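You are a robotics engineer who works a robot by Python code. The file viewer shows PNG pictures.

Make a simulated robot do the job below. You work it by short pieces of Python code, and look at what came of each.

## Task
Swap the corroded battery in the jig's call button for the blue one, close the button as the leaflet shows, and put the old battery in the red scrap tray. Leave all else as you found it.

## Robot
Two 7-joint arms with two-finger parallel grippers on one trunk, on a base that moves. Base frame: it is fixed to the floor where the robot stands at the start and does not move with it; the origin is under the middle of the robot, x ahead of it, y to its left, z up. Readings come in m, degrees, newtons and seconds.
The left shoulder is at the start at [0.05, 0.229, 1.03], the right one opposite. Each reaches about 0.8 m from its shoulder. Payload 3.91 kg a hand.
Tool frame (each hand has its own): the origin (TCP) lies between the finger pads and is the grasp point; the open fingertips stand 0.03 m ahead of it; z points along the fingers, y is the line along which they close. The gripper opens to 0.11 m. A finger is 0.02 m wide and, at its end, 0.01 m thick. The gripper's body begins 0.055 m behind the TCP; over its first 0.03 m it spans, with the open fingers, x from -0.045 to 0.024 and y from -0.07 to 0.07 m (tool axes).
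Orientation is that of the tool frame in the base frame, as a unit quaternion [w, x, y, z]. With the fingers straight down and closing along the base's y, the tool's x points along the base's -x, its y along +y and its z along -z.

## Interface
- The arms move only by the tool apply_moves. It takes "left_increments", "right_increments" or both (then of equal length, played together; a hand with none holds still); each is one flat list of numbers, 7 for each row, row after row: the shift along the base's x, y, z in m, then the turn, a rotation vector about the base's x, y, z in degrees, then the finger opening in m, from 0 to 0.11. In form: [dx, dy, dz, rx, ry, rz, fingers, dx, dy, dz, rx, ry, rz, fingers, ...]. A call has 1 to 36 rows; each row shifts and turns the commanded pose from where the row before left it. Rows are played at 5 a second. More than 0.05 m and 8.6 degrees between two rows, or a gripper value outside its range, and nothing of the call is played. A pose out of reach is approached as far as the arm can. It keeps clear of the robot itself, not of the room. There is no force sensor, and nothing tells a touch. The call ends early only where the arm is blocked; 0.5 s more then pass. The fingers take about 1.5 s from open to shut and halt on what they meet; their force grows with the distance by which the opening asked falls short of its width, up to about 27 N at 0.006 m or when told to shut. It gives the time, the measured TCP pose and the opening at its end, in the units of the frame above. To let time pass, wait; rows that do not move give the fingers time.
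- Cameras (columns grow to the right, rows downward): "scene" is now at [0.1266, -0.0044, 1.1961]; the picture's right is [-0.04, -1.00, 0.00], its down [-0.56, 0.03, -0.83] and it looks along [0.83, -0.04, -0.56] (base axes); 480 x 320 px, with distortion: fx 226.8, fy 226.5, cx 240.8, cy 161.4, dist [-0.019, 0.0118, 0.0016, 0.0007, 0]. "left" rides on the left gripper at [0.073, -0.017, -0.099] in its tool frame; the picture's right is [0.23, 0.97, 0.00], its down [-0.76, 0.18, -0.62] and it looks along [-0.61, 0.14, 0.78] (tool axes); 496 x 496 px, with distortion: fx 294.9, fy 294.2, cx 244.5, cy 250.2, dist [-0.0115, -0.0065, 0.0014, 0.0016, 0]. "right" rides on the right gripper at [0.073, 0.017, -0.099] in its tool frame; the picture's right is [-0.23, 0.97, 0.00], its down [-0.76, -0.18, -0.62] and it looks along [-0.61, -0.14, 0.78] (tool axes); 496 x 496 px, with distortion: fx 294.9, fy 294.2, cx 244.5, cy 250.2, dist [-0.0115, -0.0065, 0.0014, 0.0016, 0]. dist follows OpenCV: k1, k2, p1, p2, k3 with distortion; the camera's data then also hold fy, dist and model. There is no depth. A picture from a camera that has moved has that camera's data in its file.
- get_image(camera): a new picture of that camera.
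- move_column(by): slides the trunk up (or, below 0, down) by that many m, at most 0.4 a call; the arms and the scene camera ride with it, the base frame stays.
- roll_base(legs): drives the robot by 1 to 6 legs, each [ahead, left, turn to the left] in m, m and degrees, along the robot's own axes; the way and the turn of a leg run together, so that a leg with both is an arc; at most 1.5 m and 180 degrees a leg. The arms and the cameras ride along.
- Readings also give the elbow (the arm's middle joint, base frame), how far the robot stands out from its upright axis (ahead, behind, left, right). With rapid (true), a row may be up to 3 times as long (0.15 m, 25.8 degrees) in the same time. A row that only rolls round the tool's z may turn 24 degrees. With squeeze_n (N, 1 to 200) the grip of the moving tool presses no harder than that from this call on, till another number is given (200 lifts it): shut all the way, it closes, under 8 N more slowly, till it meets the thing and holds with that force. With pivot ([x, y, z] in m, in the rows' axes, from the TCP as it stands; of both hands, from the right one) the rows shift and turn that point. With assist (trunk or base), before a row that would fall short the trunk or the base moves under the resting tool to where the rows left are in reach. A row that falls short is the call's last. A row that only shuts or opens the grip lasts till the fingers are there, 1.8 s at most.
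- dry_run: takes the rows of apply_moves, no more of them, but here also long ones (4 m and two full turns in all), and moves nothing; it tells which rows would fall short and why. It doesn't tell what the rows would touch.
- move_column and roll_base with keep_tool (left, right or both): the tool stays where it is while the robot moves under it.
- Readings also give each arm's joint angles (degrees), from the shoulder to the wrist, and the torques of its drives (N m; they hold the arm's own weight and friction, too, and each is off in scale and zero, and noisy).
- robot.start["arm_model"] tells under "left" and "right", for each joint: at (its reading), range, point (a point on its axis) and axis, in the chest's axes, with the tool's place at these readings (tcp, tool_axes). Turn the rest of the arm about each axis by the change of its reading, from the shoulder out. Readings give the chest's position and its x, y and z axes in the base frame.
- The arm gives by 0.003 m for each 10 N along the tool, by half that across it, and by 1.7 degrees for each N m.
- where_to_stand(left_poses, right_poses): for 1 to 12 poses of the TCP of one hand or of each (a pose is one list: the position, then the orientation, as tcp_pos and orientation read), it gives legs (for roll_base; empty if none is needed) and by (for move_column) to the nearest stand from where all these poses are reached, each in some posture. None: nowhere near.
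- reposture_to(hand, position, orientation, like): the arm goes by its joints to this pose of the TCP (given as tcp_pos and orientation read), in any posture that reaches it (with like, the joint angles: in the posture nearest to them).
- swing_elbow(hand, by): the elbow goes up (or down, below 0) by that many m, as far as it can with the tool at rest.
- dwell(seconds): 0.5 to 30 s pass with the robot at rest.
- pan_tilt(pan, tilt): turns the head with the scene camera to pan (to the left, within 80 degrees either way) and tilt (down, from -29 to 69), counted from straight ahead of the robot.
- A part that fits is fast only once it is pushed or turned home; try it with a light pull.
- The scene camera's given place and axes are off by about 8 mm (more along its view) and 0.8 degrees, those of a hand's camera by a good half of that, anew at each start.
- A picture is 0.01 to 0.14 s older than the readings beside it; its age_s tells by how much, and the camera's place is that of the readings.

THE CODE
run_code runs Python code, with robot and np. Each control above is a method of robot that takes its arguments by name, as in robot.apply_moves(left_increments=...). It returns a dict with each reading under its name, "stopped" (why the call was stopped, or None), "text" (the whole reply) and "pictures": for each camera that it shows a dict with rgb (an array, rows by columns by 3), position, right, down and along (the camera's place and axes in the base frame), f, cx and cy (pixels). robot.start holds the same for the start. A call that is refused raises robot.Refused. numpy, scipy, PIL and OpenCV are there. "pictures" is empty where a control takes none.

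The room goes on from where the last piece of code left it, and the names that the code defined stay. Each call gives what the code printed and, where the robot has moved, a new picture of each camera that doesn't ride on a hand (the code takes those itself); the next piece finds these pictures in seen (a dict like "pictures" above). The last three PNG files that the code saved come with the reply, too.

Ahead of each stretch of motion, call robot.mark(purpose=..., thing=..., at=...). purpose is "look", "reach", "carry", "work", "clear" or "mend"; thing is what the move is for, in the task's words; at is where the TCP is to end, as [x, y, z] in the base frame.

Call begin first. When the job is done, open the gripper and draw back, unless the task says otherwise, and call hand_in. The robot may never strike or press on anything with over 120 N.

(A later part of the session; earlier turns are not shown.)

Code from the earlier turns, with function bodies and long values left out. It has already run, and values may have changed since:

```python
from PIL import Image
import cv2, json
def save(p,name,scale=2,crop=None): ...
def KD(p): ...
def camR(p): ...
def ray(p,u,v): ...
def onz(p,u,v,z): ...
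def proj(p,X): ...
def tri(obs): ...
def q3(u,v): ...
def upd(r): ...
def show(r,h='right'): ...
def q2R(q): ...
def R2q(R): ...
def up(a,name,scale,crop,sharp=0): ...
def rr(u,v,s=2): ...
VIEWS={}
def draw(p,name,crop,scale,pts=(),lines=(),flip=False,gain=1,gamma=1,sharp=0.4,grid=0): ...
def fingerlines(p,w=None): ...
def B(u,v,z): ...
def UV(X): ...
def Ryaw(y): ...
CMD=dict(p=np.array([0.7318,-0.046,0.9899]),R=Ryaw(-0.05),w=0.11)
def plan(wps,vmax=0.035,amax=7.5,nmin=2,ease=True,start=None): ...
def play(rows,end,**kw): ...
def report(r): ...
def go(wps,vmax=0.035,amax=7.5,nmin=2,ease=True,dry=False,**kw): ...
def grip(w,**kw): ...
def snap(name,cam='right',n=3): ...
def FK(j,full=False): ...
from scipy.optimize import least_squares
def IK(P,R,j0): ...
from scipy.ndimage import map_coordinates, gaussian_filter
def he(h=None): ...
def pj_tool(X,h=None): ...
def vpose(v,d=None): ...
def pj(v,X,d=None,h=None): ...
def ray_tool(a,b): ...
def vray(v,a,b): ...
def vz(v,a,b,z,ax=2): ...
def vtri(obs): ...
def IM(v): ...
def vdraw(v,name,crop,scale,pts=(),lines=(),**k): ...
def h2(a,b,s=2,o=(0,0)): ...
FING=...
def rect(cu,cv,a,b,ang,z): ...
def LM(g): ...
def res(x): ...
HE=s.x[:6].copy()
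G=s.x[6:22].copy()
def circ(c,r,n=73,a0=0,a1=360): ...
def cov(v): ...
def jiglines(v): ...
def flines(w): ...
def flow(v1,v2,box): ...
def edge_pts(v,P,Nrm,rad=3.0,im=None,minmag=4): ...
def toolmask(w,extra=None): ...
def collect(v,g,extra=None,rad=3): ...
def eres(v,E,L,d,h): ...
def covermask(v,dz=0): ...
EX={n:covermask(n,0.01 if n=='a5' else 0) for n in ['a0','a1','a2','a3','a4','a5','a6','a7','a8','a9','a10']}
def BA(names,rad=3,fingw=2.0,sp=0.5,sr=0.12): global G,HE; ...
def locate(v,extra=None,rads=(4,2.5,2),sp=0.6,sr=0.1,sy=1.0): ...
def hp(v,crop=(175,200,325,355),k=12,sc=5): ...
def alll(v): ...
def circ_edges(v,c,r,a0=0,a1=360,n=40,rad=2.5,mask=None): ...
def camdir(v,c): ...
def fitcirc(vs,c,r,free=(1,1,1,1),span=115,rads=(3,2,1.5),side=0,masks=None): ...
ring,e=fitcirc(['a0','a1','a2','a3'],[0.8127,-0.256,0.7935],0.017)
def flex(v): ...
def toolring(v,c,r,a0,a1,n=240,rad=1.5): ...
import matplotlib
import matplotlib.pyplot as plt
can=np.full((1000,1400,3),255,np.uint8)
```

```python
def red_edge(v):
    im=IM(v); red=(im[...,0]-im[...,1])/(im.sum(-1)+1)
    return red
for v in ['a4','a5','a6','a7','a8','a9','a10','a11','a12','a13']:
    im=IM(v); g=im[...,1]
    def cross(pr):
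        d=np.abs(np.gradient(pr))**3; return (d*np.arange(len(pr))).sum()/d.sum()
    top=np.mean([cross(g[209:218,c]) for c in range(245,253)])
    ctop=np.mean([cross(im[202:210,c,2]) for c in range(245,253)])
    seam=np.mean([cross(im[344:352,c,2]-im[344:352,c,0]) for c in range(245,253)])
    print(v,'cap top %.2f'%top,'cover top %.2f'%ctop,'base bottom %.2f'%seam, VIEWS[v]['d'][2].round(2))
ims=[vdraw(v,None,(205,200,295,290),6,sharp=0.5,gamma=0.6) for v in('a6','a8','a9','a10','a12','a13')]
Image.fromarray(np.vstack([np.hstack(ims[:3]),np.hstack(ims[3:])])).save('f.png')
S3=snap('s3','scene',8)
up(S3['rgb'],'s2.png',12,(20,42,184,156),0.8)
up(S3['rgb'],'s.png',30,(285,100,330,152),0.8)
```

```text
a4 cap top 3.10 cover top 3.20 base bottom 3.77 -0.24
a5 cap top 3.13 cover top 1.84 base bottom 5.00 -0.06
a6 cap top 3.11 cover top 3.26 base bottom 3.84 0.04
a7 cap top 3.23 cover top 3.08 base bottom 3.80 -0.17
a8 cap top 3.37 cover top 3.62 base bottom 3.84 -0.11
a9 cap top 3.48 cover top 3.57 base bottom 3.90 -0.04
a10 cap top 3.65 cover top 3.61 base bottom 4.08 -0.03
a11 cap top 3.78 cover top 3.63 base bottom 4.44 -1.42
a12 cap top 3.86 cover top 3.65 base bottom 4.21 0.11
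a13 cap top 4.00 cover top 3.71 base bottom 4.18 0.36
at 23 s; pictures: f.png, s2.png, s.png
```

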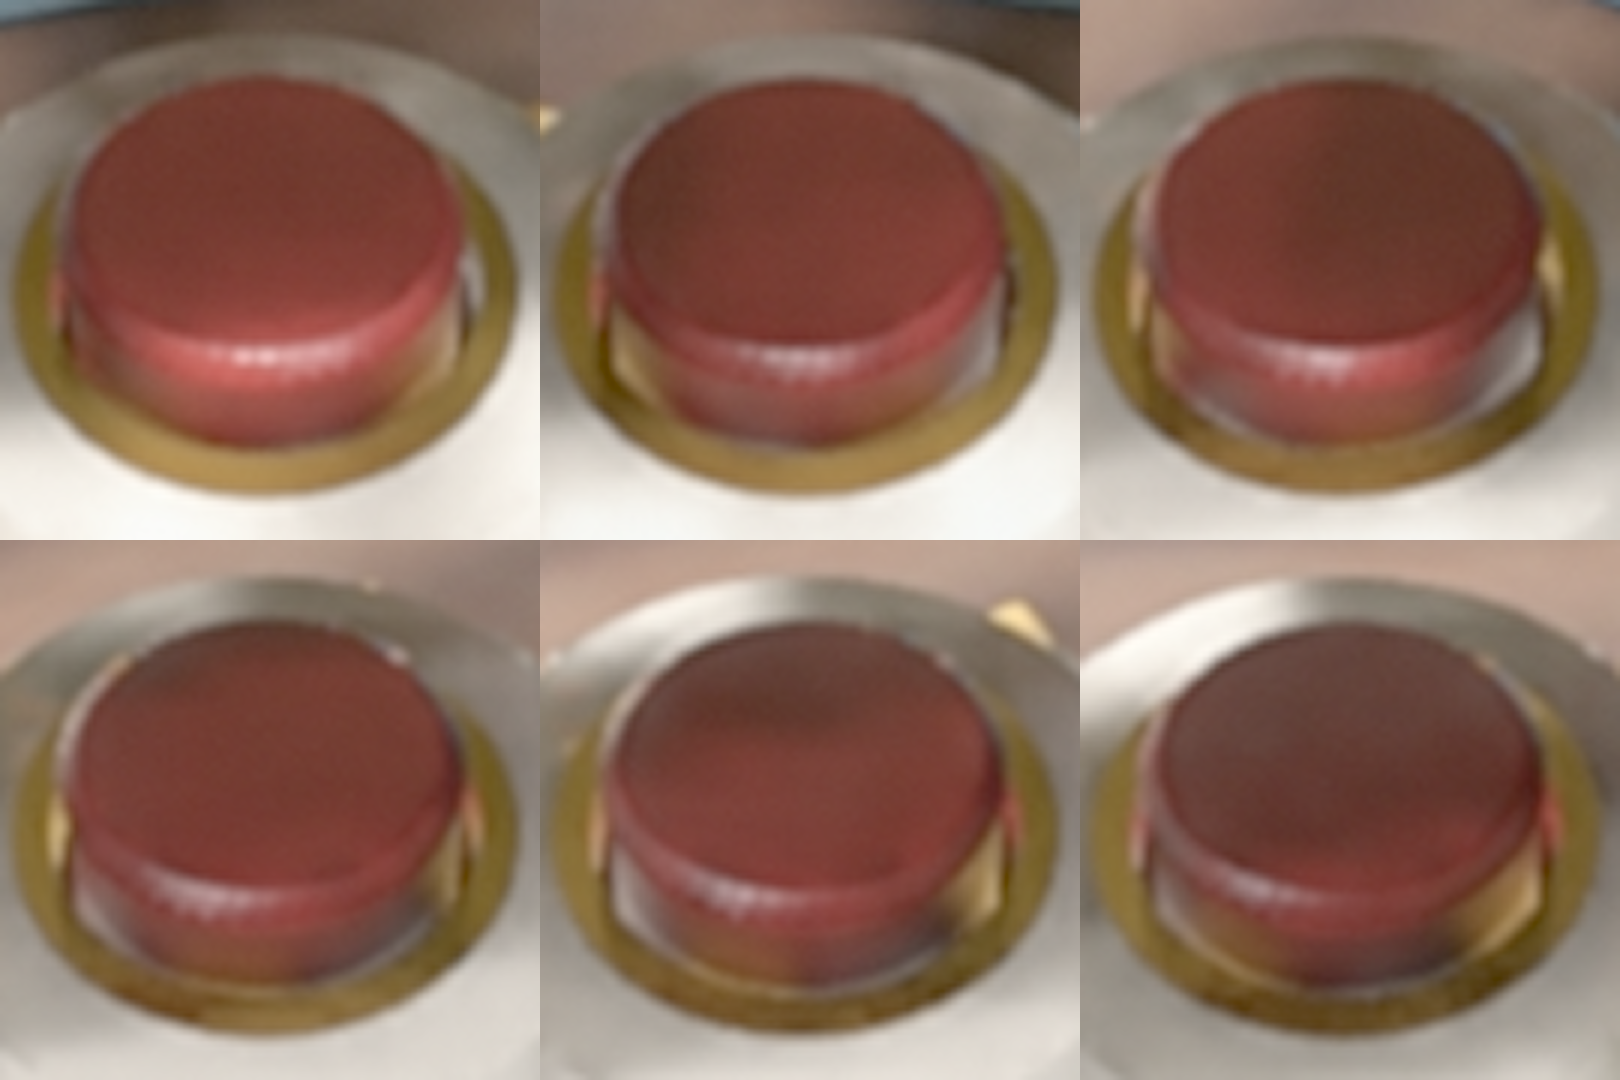

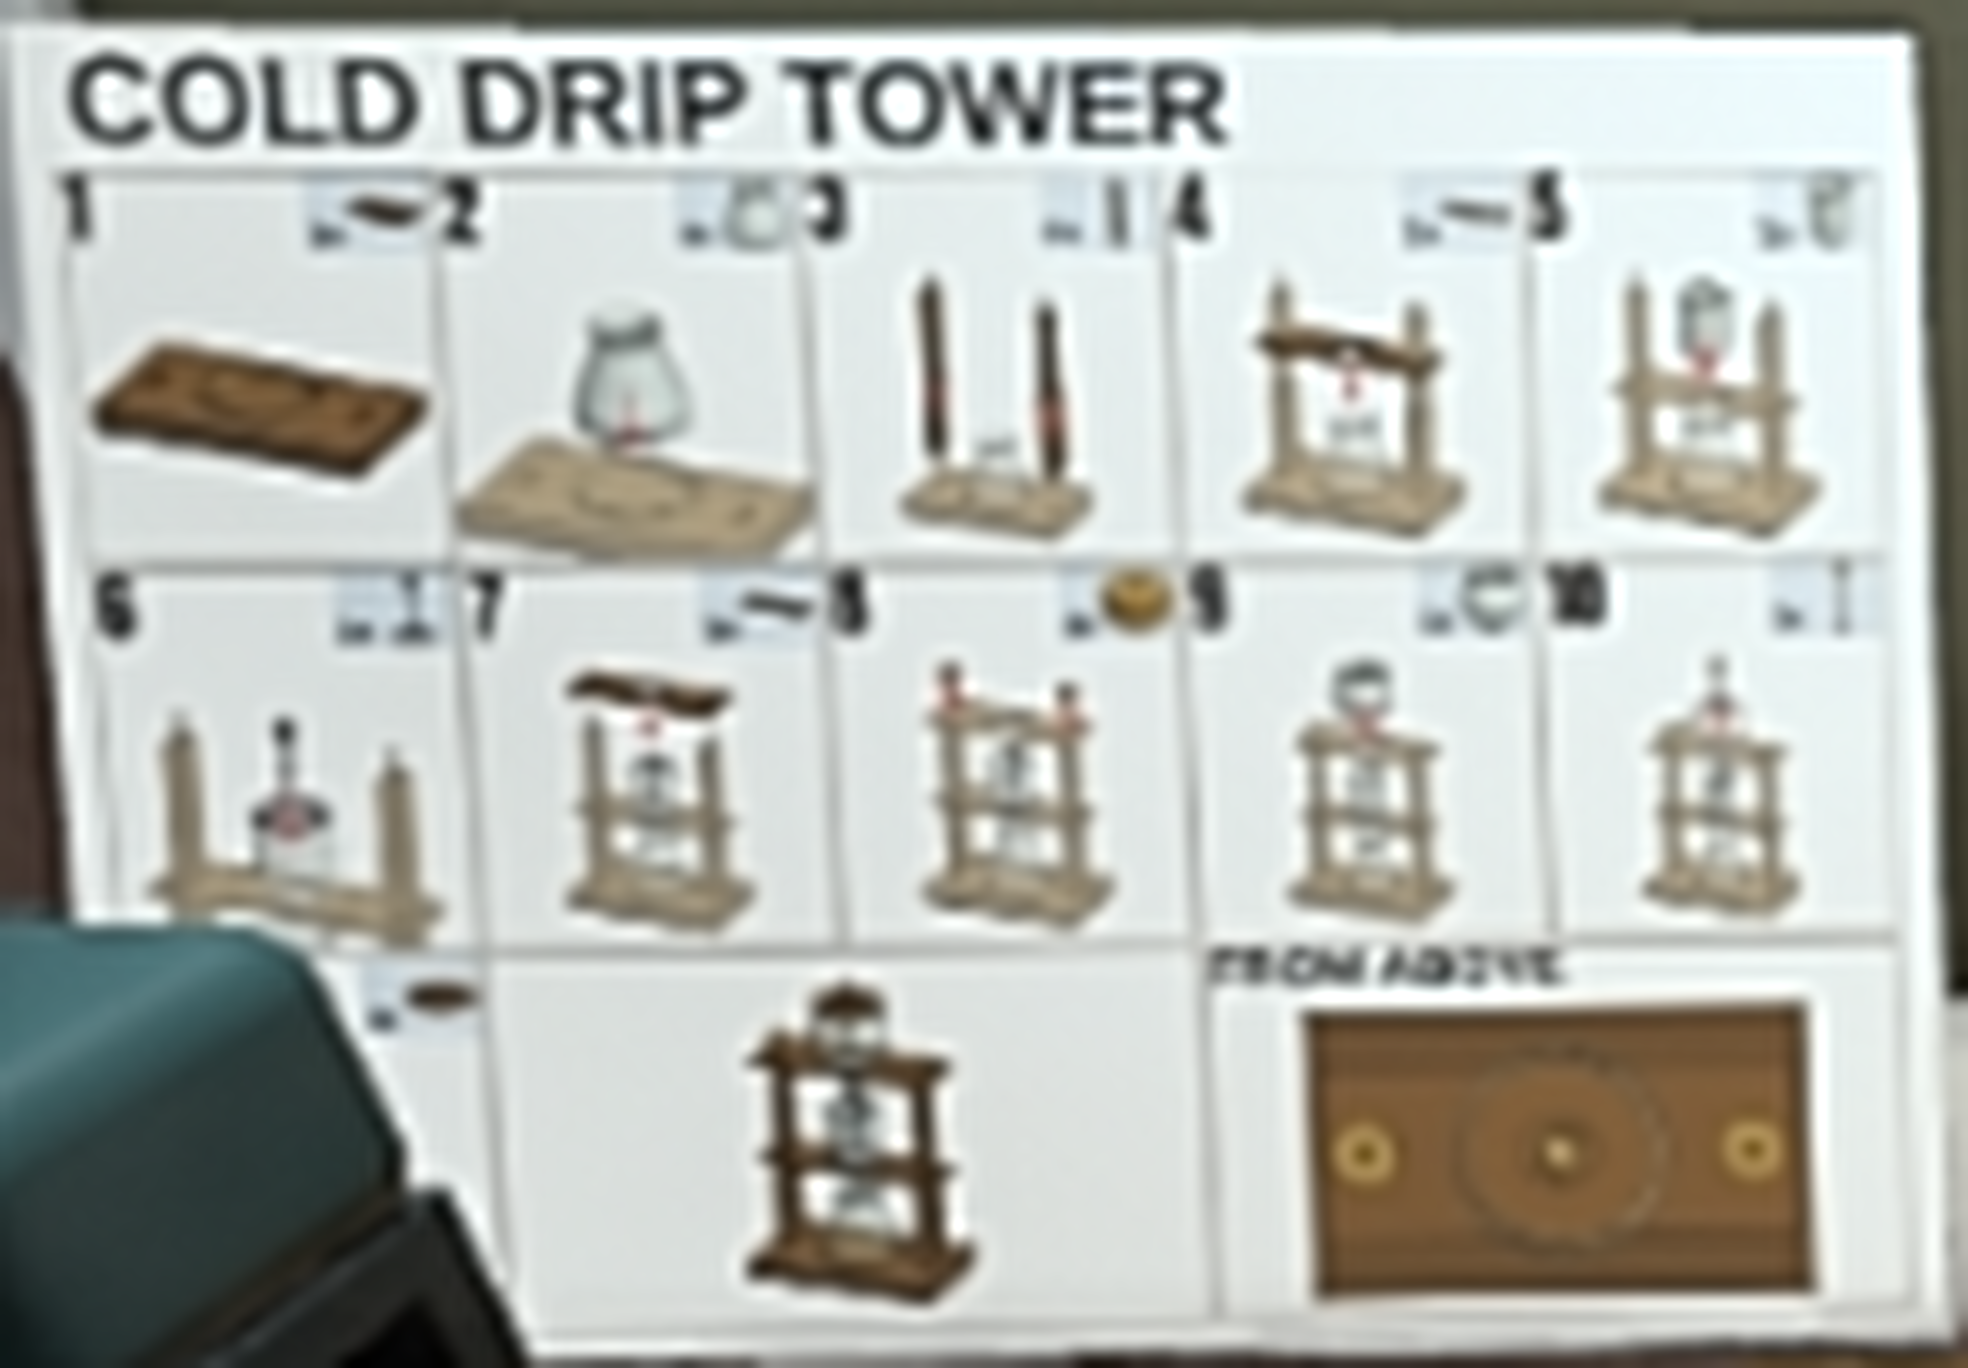

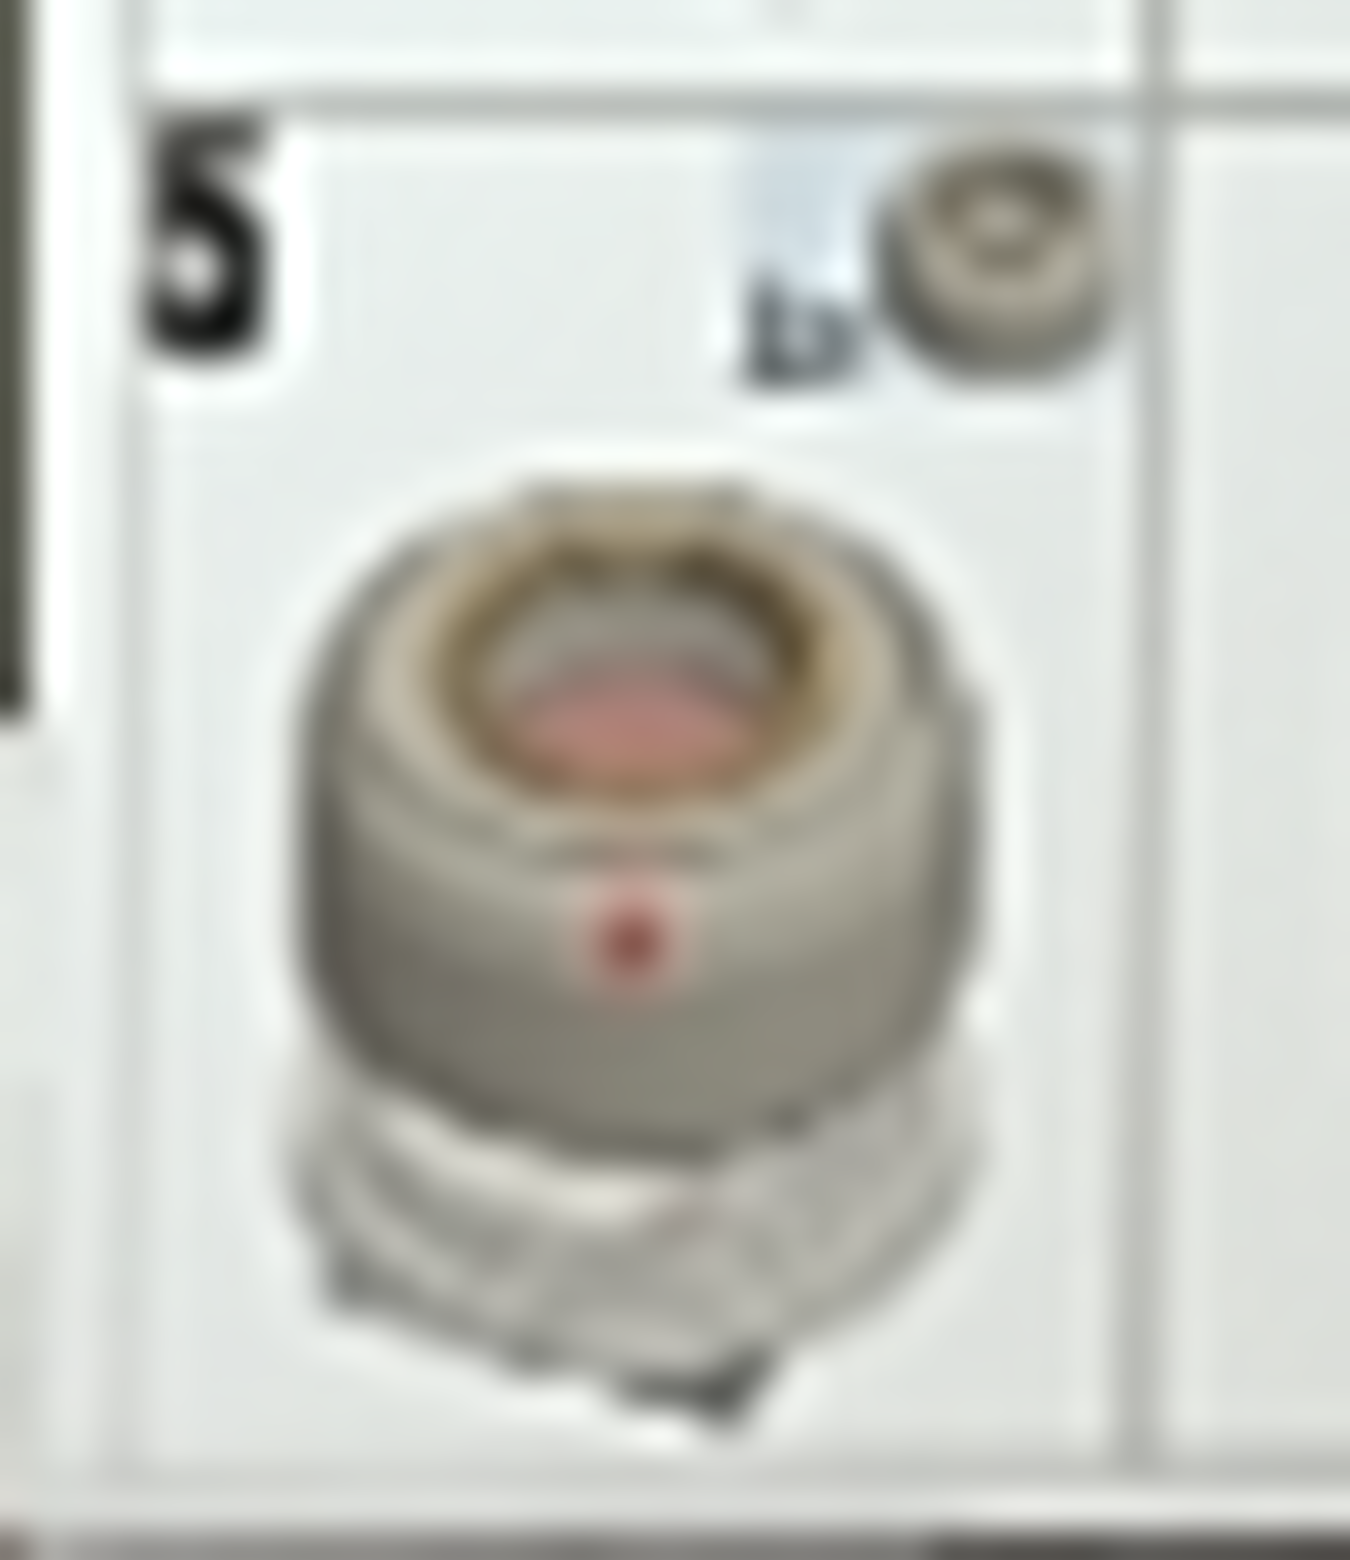

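```python
YAW=6
def rollrows(dy,w,step=22):
    n=int(np.ceil(abs(dy)/step))+1; wt=np.ones(n); wt[0]=wt[-1]=.5; wt*=dy/wt.sum()
    return [[0,0,0,0,0,float(x),w] for x in wt]
for dy in(-290,-306,-316):
    rows=rollrows(dy,0.07); print(dy,robot.dry_run(right_increments=[x for r_ in rows for x in r_])['text'])
```

```text
-290 every row is in reach
-306 every row is in reach
-316 every row is in reach
at 23 s; pictures: scene
```

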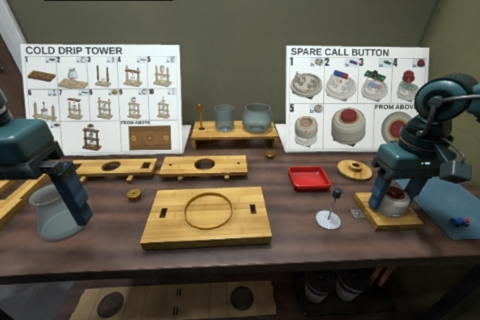

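```python
robot.mark(purpose='work',thing='call button cover, new grip to unscrew',at=B(0.8126,-0.256,0.795).tolist())
rows=[[0,0,0,0,0,0,0.072]]+rollrows(-306,0.072)
r=play(rows,dict(R=Ryaw(-300),w=0.072)); YAW=-300
snap('b0'); locate('b0',covermask('b0'),rads=(6,3,2))
x,e=fitcirc(['b0'],ring[:3]+[0,0,0.0005],ring[3],(1,1,0,0)); t,R=vpose('b0'); print(x*1000,(x[:3]-t)@R*1000,e)
vdraw('b0','g.png',(50,150,450,450),3,lines=alll('b0')+[pj('b0',circ(x[:3],x[3]))]);
```

```text
t 27.3 stop None cmd [ 0.8126 -0.256   0.795 ] err mm [ 2.2 -0.   0.1] deg [ 0.  -0.  -0.4] w 0.072
   j [-33.3, 136.1, 20.4, 104.9, -55.8, 62.8, 148.6] tq [11.45, 4.55, 4.26, -3.15, 0.01, 0.12, -0.01] elbow [ 0.566 -0.372  1.111]
b0 d [ 0.09 -0.06  0.6  -0.06 -0.   -0.43] 39 0.36
[ 812.7929 -254.8766  793.9831   17.3284] [-1.071   0.5092  1.6136] 0.4463547950748566
at 27 s; pictures: scene, g.png
```

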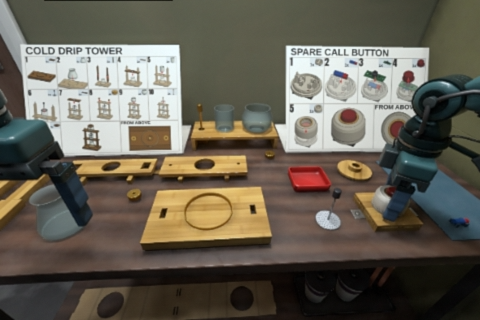

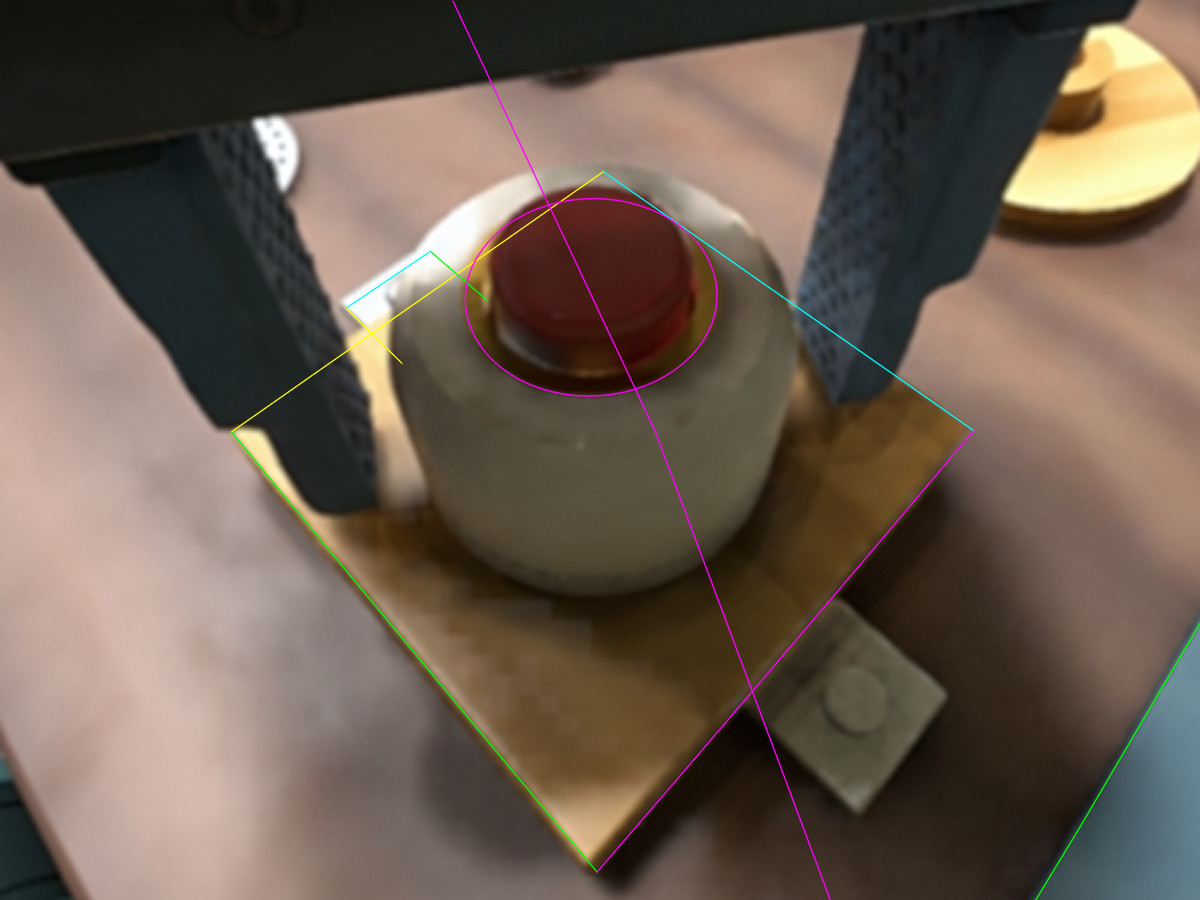

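```python
L=LM(G); fl=L['mFL']*1000; c,s_=np.cos(np.radians(G[10])),np.sin(np.radians(G[10]))
G[8],G[9]=129,74.5; G[6]=fl[0]+129*c+74.5*s_; G[7]=fl[1]+129*s_-74.5*c
def BA(names,rad=3,fingw=3.0,sp=0.6,sr=0.1):
    global HE,G
    EE={n:collect(n,G,EX.get(n),rad) for n in names}
    ft=[np.array([-0.22,-0.25])]
    def res(x):
        h=x[:6];g=x[6:22];L=LM(g);out=[h[:3]/4,h[3:]/.5,[(g[15]-g[11])/2,(g[2]-45)/0.1,(g[3]-45)/0.1,(g[8]-129)/1,(g[9]-74.5)/1]]
        for i,n in enumerate(names):
            d=x[22+6*i:28+6*i]; out+= [d[:3]/sp,d[3:]/np.array([sr,sr,0.8])]
            e=eres(n,EE[n],L,d,h)/0.8; out.append(np.sign(e)*np.sqrt(2*0.4*(np.sqrt(e*e+0.16)-0.4)))
        for X,uv in FING: out.append((pj_tool(X,h)[0]-uv)/fingw)
        return np.concatenate(out)
    s=least_squares(res,np.r_[HE,G,np.concatenate([VIEWS[n]['d'] for n in names])],max_nfev=15)
    HE=s.x[:6].copy();G=s.x[6:22].copy()
    for i,n in enumerate(names): VIEWS[n]['d']=s.x[22+6*i:28+6*i].copy()
    return s,EE
names=['a0','a1','a2','a3','a5','a6','a7','a8','a9','a10','a13','b0']
for rad in (3,2): s,EE=BA(names,rad)
print(HE,G); print(np.sqrt(np.diag(np.linalg.inv(s.jac.T@s.jac)))[:22])
for n in names:
    e=eres(n,EE[n],LM(G),VIEWS[n]['d'],HE); print(n,VIEWS[n]['d'].round(2),len(e),np.median(np.abs(e)).round(2))
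ring,e=fitcirc(['a0','a1','a2','a3'],[0.8127,-0.256,0.7935],0.017); print(ring*1000,e)
for v,dz in [('a3',0),('a6',0),('a10',0.0004),('a13',0.0005),('b0',0.0005)]:
    x,e=fitcirc([v],ring[:3]+[0,0,dz],ring[3],(1,1,0,0)); t,R=vpose(v); print(v,(x*1000).round(2),((x[:3]-t)@R*1000).round(2),round(e,2))
```

```text
[ 0.6755 -1.2906  4.6956 -0.6871 -0.3362  0.4924] [ 812.6561 -256.2103   45.0283   45.0035    0.5396  756.1293  873.3592 -419.6291  129.0001   74.5001    0.5069  740.7648  812.1444 -199.5931
   11.3822  739.6914]
[0.4007 0.4987 1.2194 0.0916 0.1135 0.2831 0.2533 0.2657 0.0763 0.0758 0.2686 1.2328 1.2601 1.1193 1.     1.     0.2861 1.3126 0.3842 0.2853 0.0475
 1.2618]
a0 [-0.34 -0.29 -0.52  0.01  0.1   0.16] 111 0.12
a1 [ 0.25 -0.11  0.24 -0.01 -0.02  0.16] 81 0.09
a2 [-0.04 -0.18  0.67  0.02  0.05  0.37] 115 0.14
a3 [-0.25  0.13 -0.52 -0.04 -0.01  0.16] 72 0.06
a5 [ 0.01 -0.29 -0.05 -0.02  0.01  0.14] 69 0.07
a6 [ 0.17 -0.09  0.07 -0.03  0.    0.2 ] 70 0.06
a7 [ 0.22  0.15 -0.17 -0.02 -0.   -0.39] 68 0.08
a8 [ 0.09  0.17 -0.09  0.   -0.01  0.28] 65 0.08
a9 [ 0.02  0.17 -0.05 -0.01 -0.01  0.31] 87 0.08
a10 [-0.1   0.14 -0.15  0.05 -0.03 -1.24] 69 0.13
a13 [-0.19  0.09  0.16  0.04 -0.01 -1.32] 59 0.22
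b0 [ 0.18  0.11  0.41 -0.03 -0.   -0.26] 46 0.23
[ 812.7914 -255.9792  793.785    17.3359] 0.19715366146272206
a3 [ 812.88 -256.02  793.79   17.34] [-0.15  0.53  0.69] 0.1
a6 [ 812.55 -256.39  793.79   17.34] [-0.29 -0.22  1.28] 0.1
a10 [ 812.41 -256.    794.19   17.34] [ 0.03 -0.16  0.67] 0.08
a13 [ 812.45 -256.08  794.29   17.34] [-0.03 -0.18  0.87] 0.13
b0 [ 812.71 -254.83  794.29   17.34] [-0.88  0.6   1.12] 0.46
at 27 s; pictures: none, as the robot has not moved
```

```python
def helix(yaw1,z1,step=8.3):
    global YAW
    dy=yaw1-YAW; n=int(np.ceil(abs(dy)/step))+1; wt=np.ones(n); wt[0]=wt[-1]=.5; wt/=wt.sum()
    dz=z1-CMD['p'][2]; p=CMD['p'].copy(); p[2]=z1; YAW=yaw1
    return play([[0,0,dz*k,0,0,dy*k,CMD['w']] for k in wt],dict(p=p,R=Ryaw(yaw1)))
def capm(v):
    im=IM(v); g=im[...,1]
    def cross(pr):
        d=np.abs(np.gradient(pr))**3; return (d*np.arange(len(pr))).sum()/d.sum()
    print(v,'cap top %.2f'%np.mean([cross(g[209:224,c]) for c in range(245,253)]))
robot.mark(purpose='work',thing='call button cover, unscrew',at=B(0.8126,-0.256,0.797).tolist())
r=grip(0.0); snap('b1')
r=helix(-120,0.7962); snap('b2'); locate('b2',covermask('b2',0.001),rads=(6,3,2)); flex('b2')
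capm('b1');capm('b2')
ims=[vdraw(v,None,(160,195,340,365),5,sharp=0.6,gamma=.8) for v in ('b1','b2')]
Image.fromarray(np.hstack(ims)).save('f.png')
```

```text
t 28.3 stop None cmd [ 0.8126 -0.256   0.795 ] err mm [ 0.7 -1.2  1.3] deg [ 0.06  0.15 -0.15] w 0.0577
   j [-33.3, 136.0, 20.4, 104.9, -55.7, 63.0, 148.2] tq [10.81, 5.38, 4.51, -3.7, -0.03, -0.05, 0.0] elbow [ 0.566 -0.372  1.111]
t 33.4 stop None cmd [ 0.8126 -0.256   0.7962] err mm [2.  1.1 0.8] deg [ 0.1  -0.21 -0.24] w 0.0573
   j [-45.0, 123.0, 41.9, 105.0, -69.6, 76.6, -24.1] tq [10.85, 5.14, 5.39, -2.63, -0.48, 0.29, 0.04] elbow [ 0.562 -0.412  1.051]
b2 d [ 0.53  0.06  0.07  0.06 -0.01 -0.04] 71 0.15
   flex: z -1.01 mm, yaw -0.05 deg
b1 cap top 0.18
b2 cap top 4.55
at 33 s; pictures: scene, f.png
```

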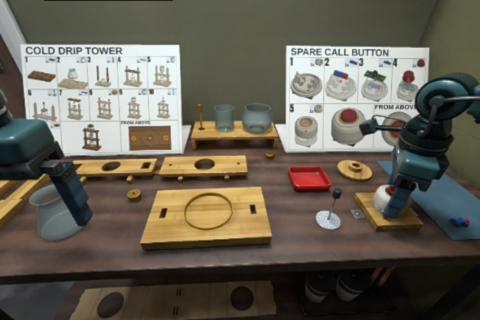

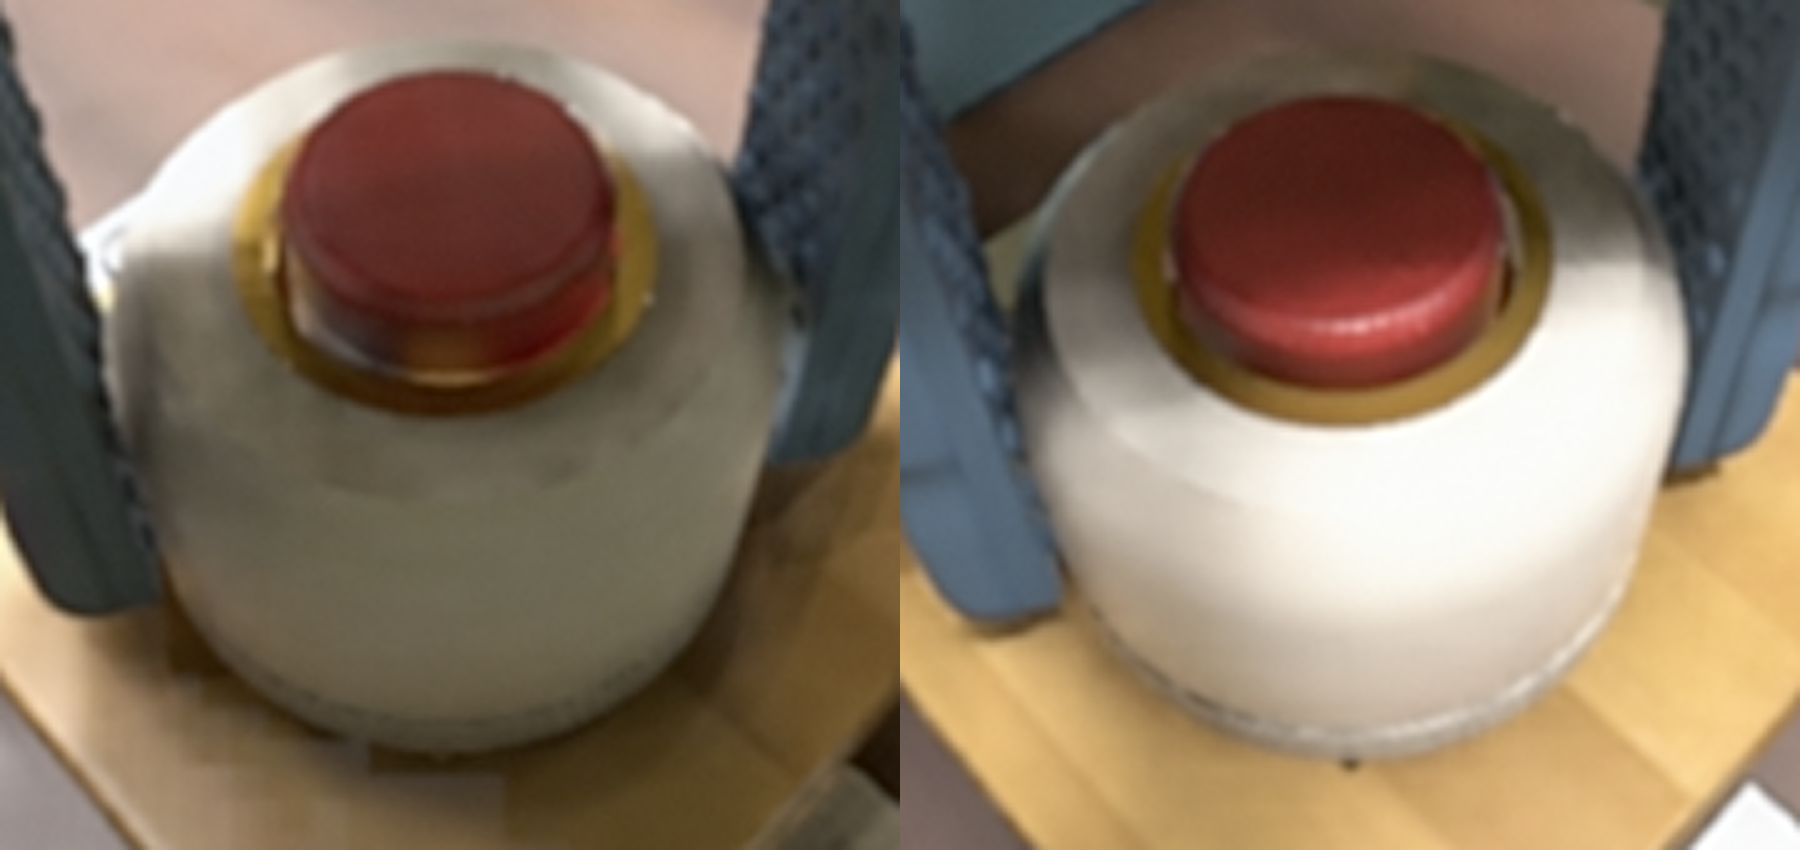

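```python
r=helix(-90,0.7987,step=6); snap('b3'); locate('b3',covermask('b3',0.003),rads=(6,3,2)); flex('b3')
capm('b3')
ims=[vdraw(v,None,(160,195,340,365),5,sharp=0.6,gamma=.8) for v in ('b2','b3')]
Image.fromarray(np.hstack(ims)).save('f.png')
```

```text
t 35.1 stop None cmd [ 0.8126 -0.256   0.7987] err mm [ 2.   0.8 -0.5] deg [ 0.    0.   -0.22] w 0.0573
   j [-46.8, 122.3, 44.8, 104.8, -70.6, 78.5, -53.6] tq [11.25, 4.4, 5.87, -2.8, -0.17, 0.14, -0.03] elbow [ 0.567 -0.412  1.039]
b3 d [ 0.28  0.68 -0.32  0.03 -0.05 -0.06] 71 0.07
   flex: z -0.69 mm, yaw -0.17 deg
b3 cap top 4.43
at 35 s; pictures: scene, f.png
```

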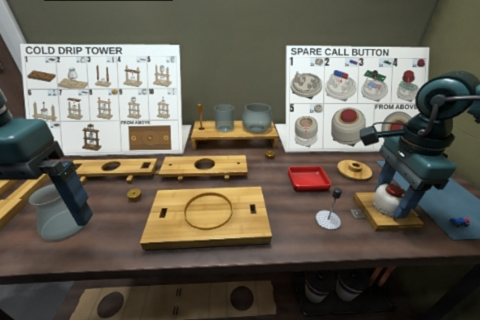

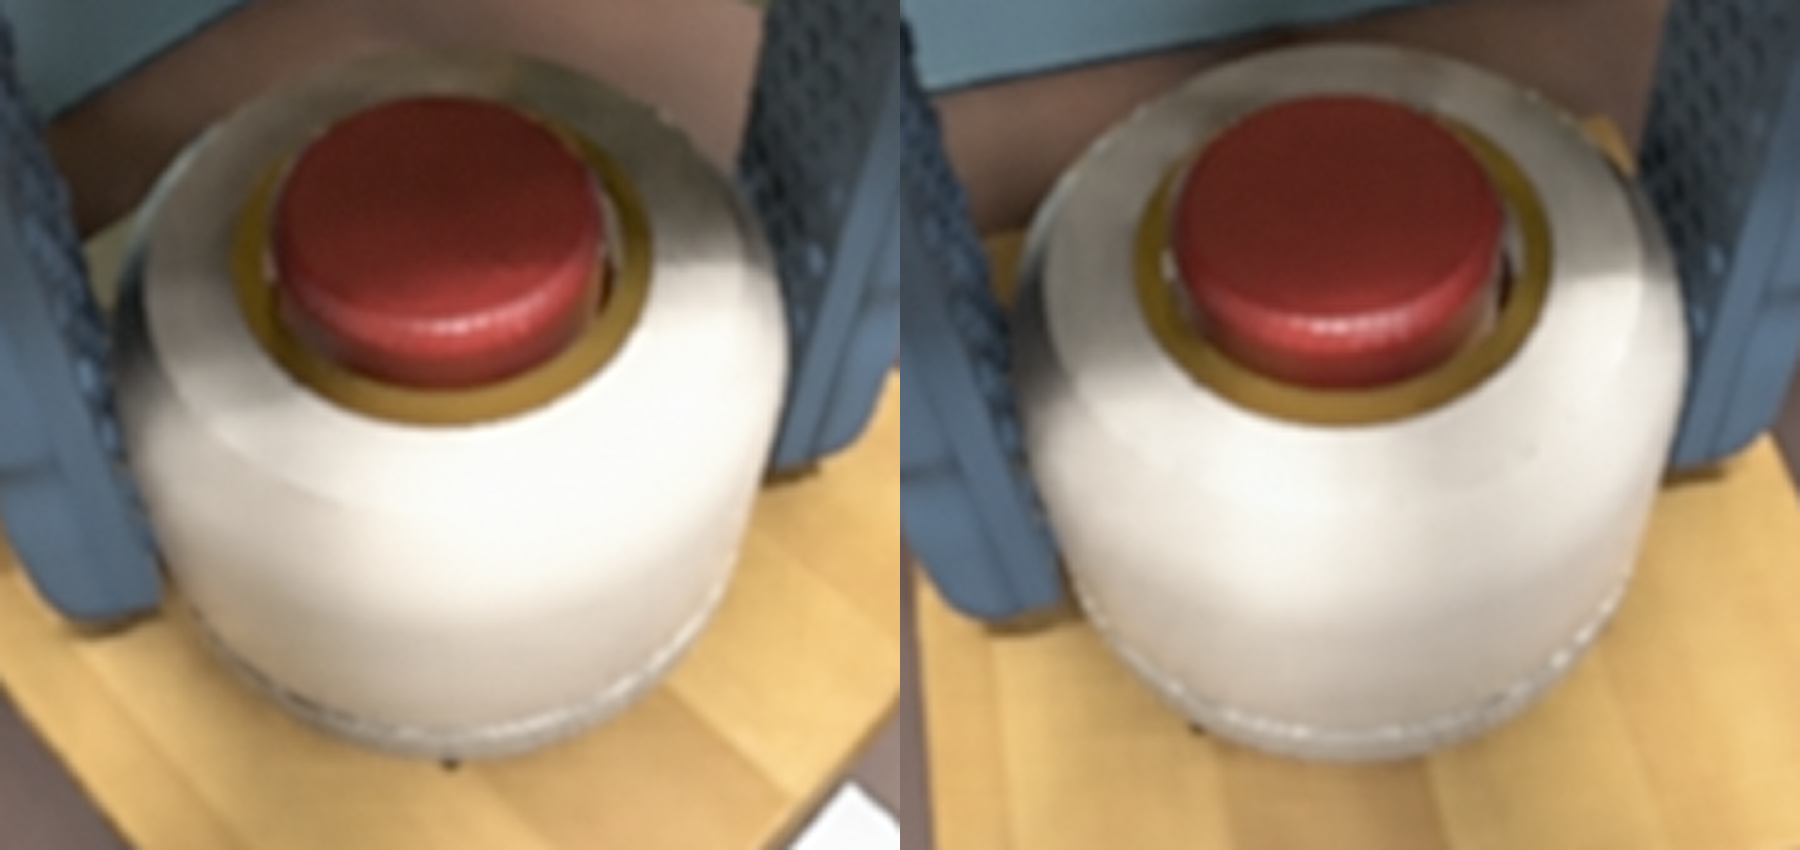

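```python
r=helix(-20,0.7982); snap('b4'); locate('b4',covermask('b4',0.003),rads=(6,3,2)); flex('b4')
capm('b4')
ims=[vdraw(v,None,(160,195,340,365),5,sharp=0.6,gamma=.8) for v in ('b3','b4')]
Image.fromarray(np.hstack(ims)).save('f.png')
```

```text
t 37.4 stop None cmd [ 0.8126 -0.256   0.7982] err mm [0.5 0.9 0.8] deg [0.36 0.02 0.04] w 0.0573
   j [-48.8, 121.1, 47.4, 104.9, -71.7, 79.7, -123.6] tq [10.66, 3.9, 5.89, -2.29, -0.17, 0.04, -0.04] elbow [ 0.564 -0.419  1.037]
b4 d [-0.75  0.4  -0.18  0.01  0.04 -0.18] 70 0.13
   flex: z -0.22 mm, yaw -0.63 deg
b4 cap top 3.95
at 37 s; pictures: scene, f.png
```

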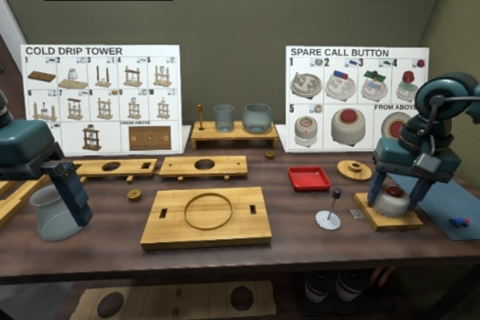

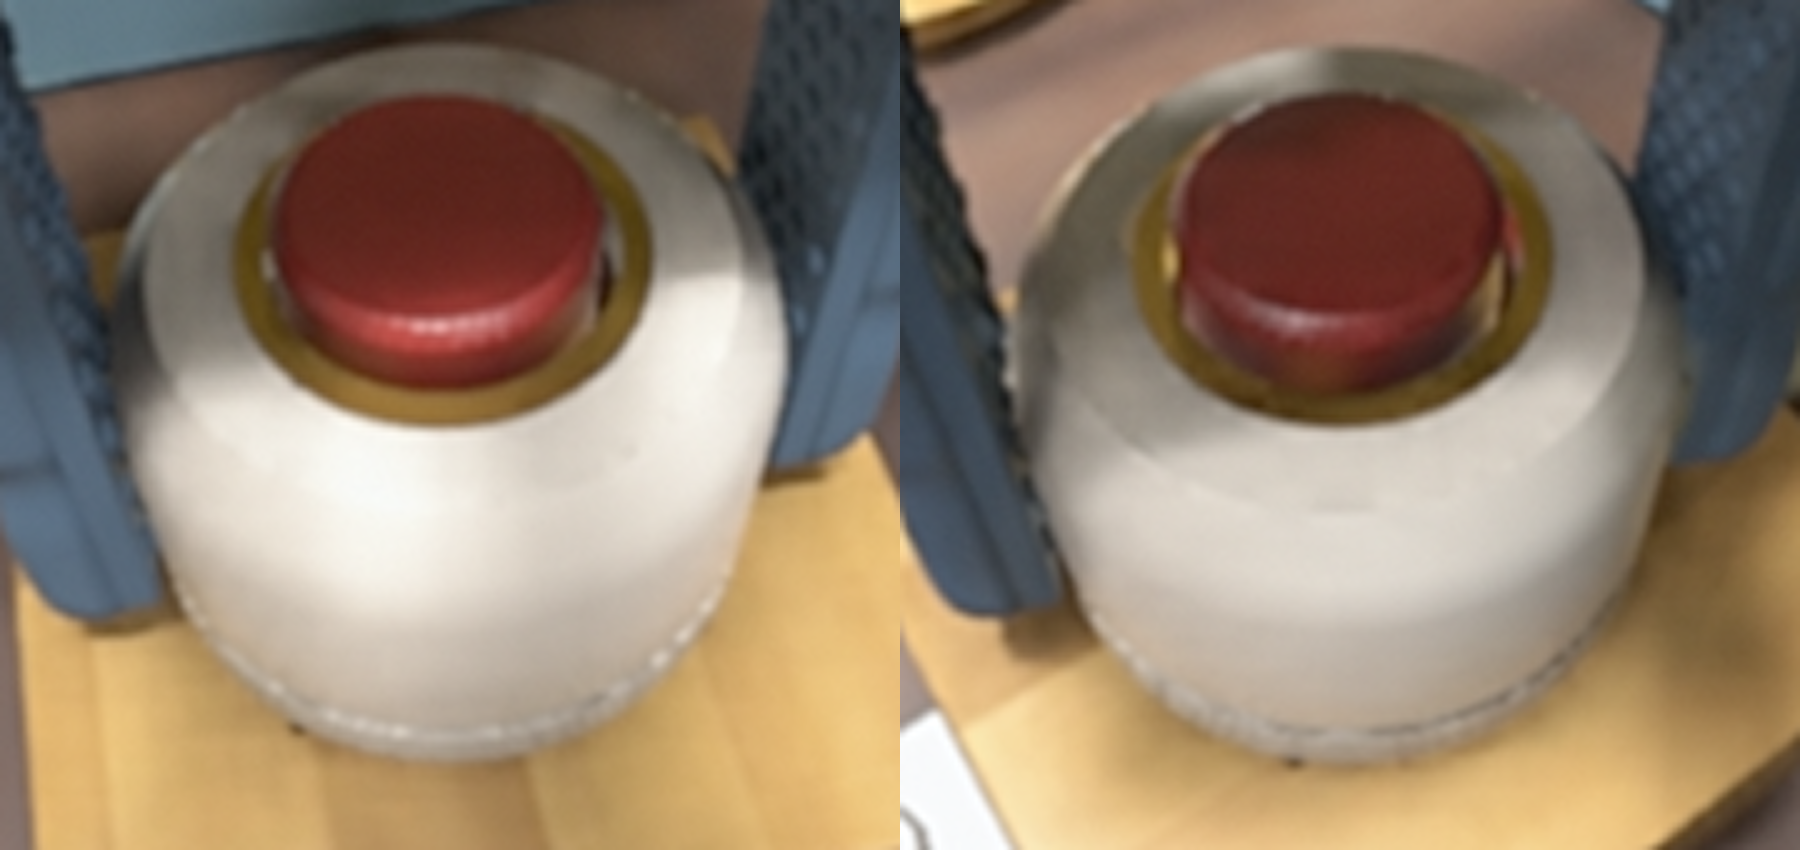

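```python
r=helix(20,0.7986); snap('b5'); locate('b5',covermask('b5',0.003),rads=(6,3,2)); flex('b5')
capm('b5')
ims=[vdraw(v,None,(160,195,340,365),5,sharp=0.6,gamma=.8) for v in ('b4','b5')]
Image.fromarray(np.hstack(ims)).save('f.png')
```

```text
t 39.0 stop None cmd [ 0.8126 -0.256   0.7986] err mm [0.7 0.8 0.8] deg [ 0.23  0.02 -0.07] w 0.0573
   j [-49.8, 120.6, 48.9, 104.8, -72.3, 80.4, -163.2] tq [10.97, 4.86, 6.27, -2.97, -0.33, -0.2, -0.04] elbow [ 0.563 -0.419  1.031]
b5 d [-0.91 -0.02 -0.28  0.12  0.02 -0.01] 62 0.24
   flex: z -0.64 mm, yaw -0.20 deg
b5 cap top 4.14
at 39 s; pictures: scene, f.png
```

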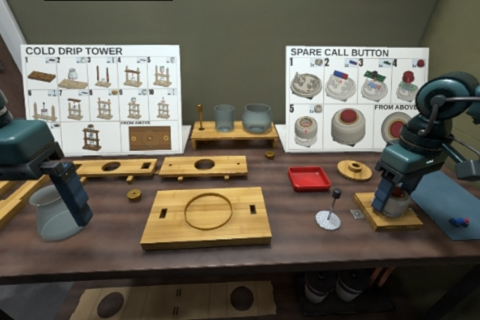

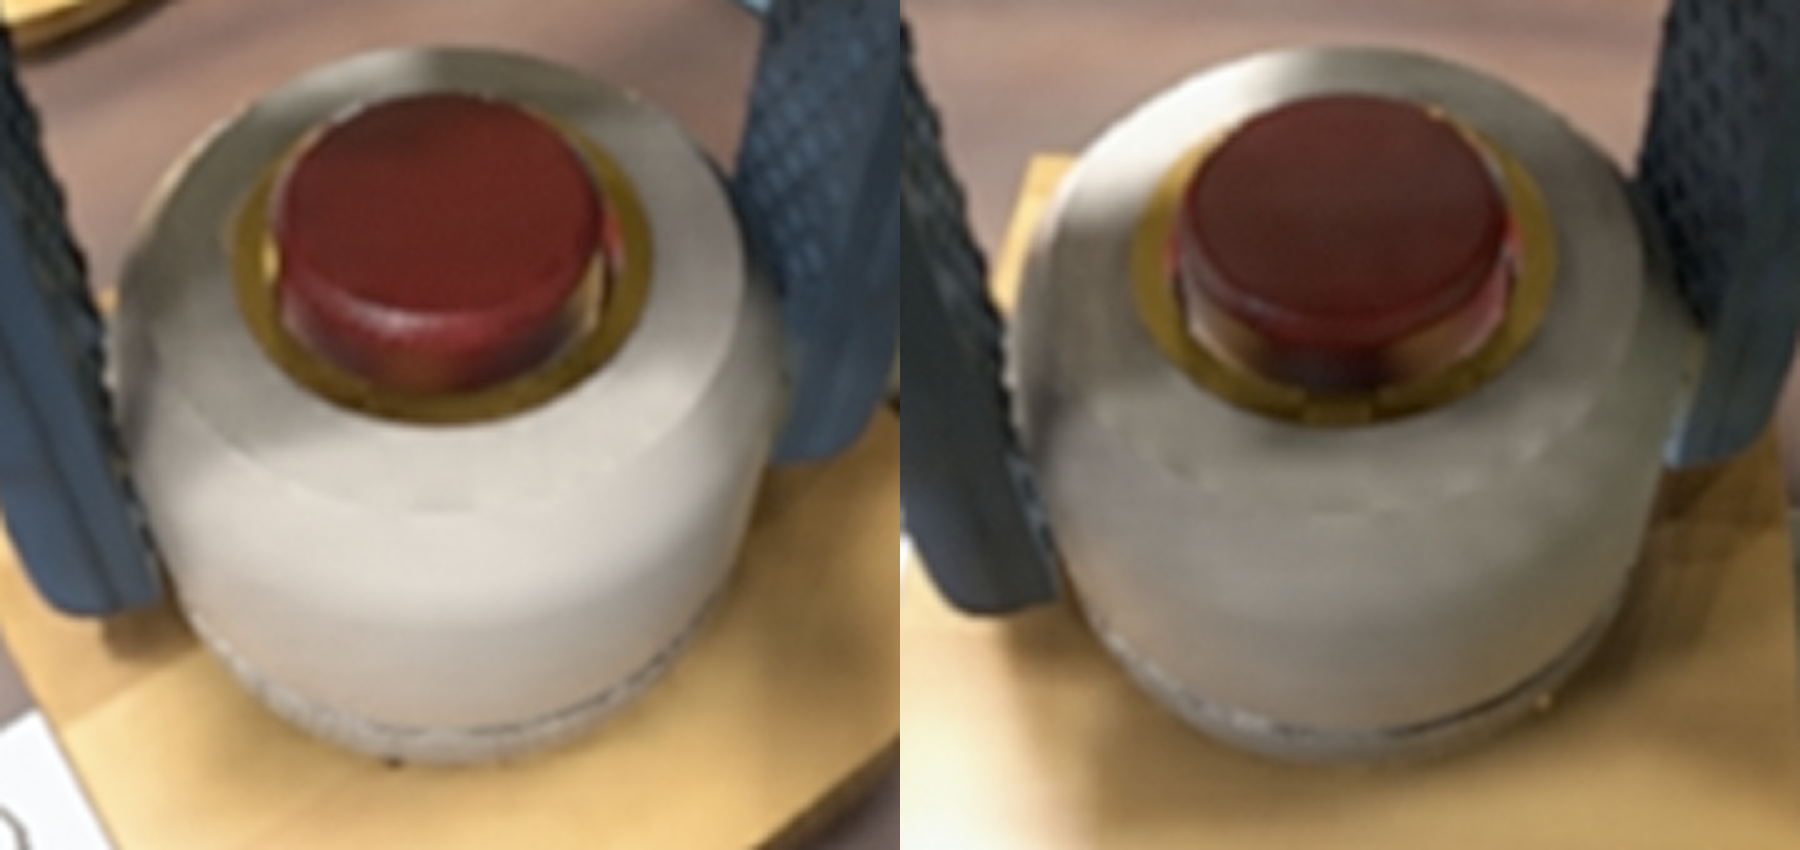

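```python
robot.mark(purpose='work',thing='call button cover, new grip to unscrew',at=B(0.8126,-0.256,0.7974).tolist())
rows=[[0,0,-0.0012,0,0,0,0.0],[0,0,0,0,0,0,0.072]]+rollrows(-320,0.072)
r=play(rows,dict(p=B(0.8126,-0.256,0.7974),R=Ryaw(-300),w=0.072)); YAW=-300
snap('c0'); locate('c0',covermask('c0',0.002),rads=(6,3,2))
x,e=fitcirc(['c0'],ring[:3]+[0,0,0.0024],ring[3],(1,1,0,0),rads=(5,4,3,2)); t,R=vpose('c0'); print(x*1000,(x[:3]-t)@R*1000,e)
vdraw('c0','g.png',(100,170,400,400),5,lines=[pj('c0',circ(x[:3],x[3])),pj('c0',circ([.8126,-.2562,.7561],.029))],gamma=.7);
```

```text
t 43.3 stop None cmd [ 0.8126 -0.256   0.7974] err mm [1.8 0.5 0.4] deg [ 0.   -0.   -0.15] w 0.0718
   j [-32.3, 137.2, 19.0, 105.1, -54.4, 62.2, 147.5] tq [11.31, 5.07, 4.3, -3.32, 0.1, 0.06, 0.06] elbow [ 0.564 -0.369  1.119]
c0 d [-1.32 -0.02  0.72 -0.06  0.01  0.05] 45 0.25
[ 812.7098 -254.931   796.185    17.3359] [-1.6567 -0.6996  1.9338] 0.4045102452155198
at 43 s; pictures: scene, g.png
```

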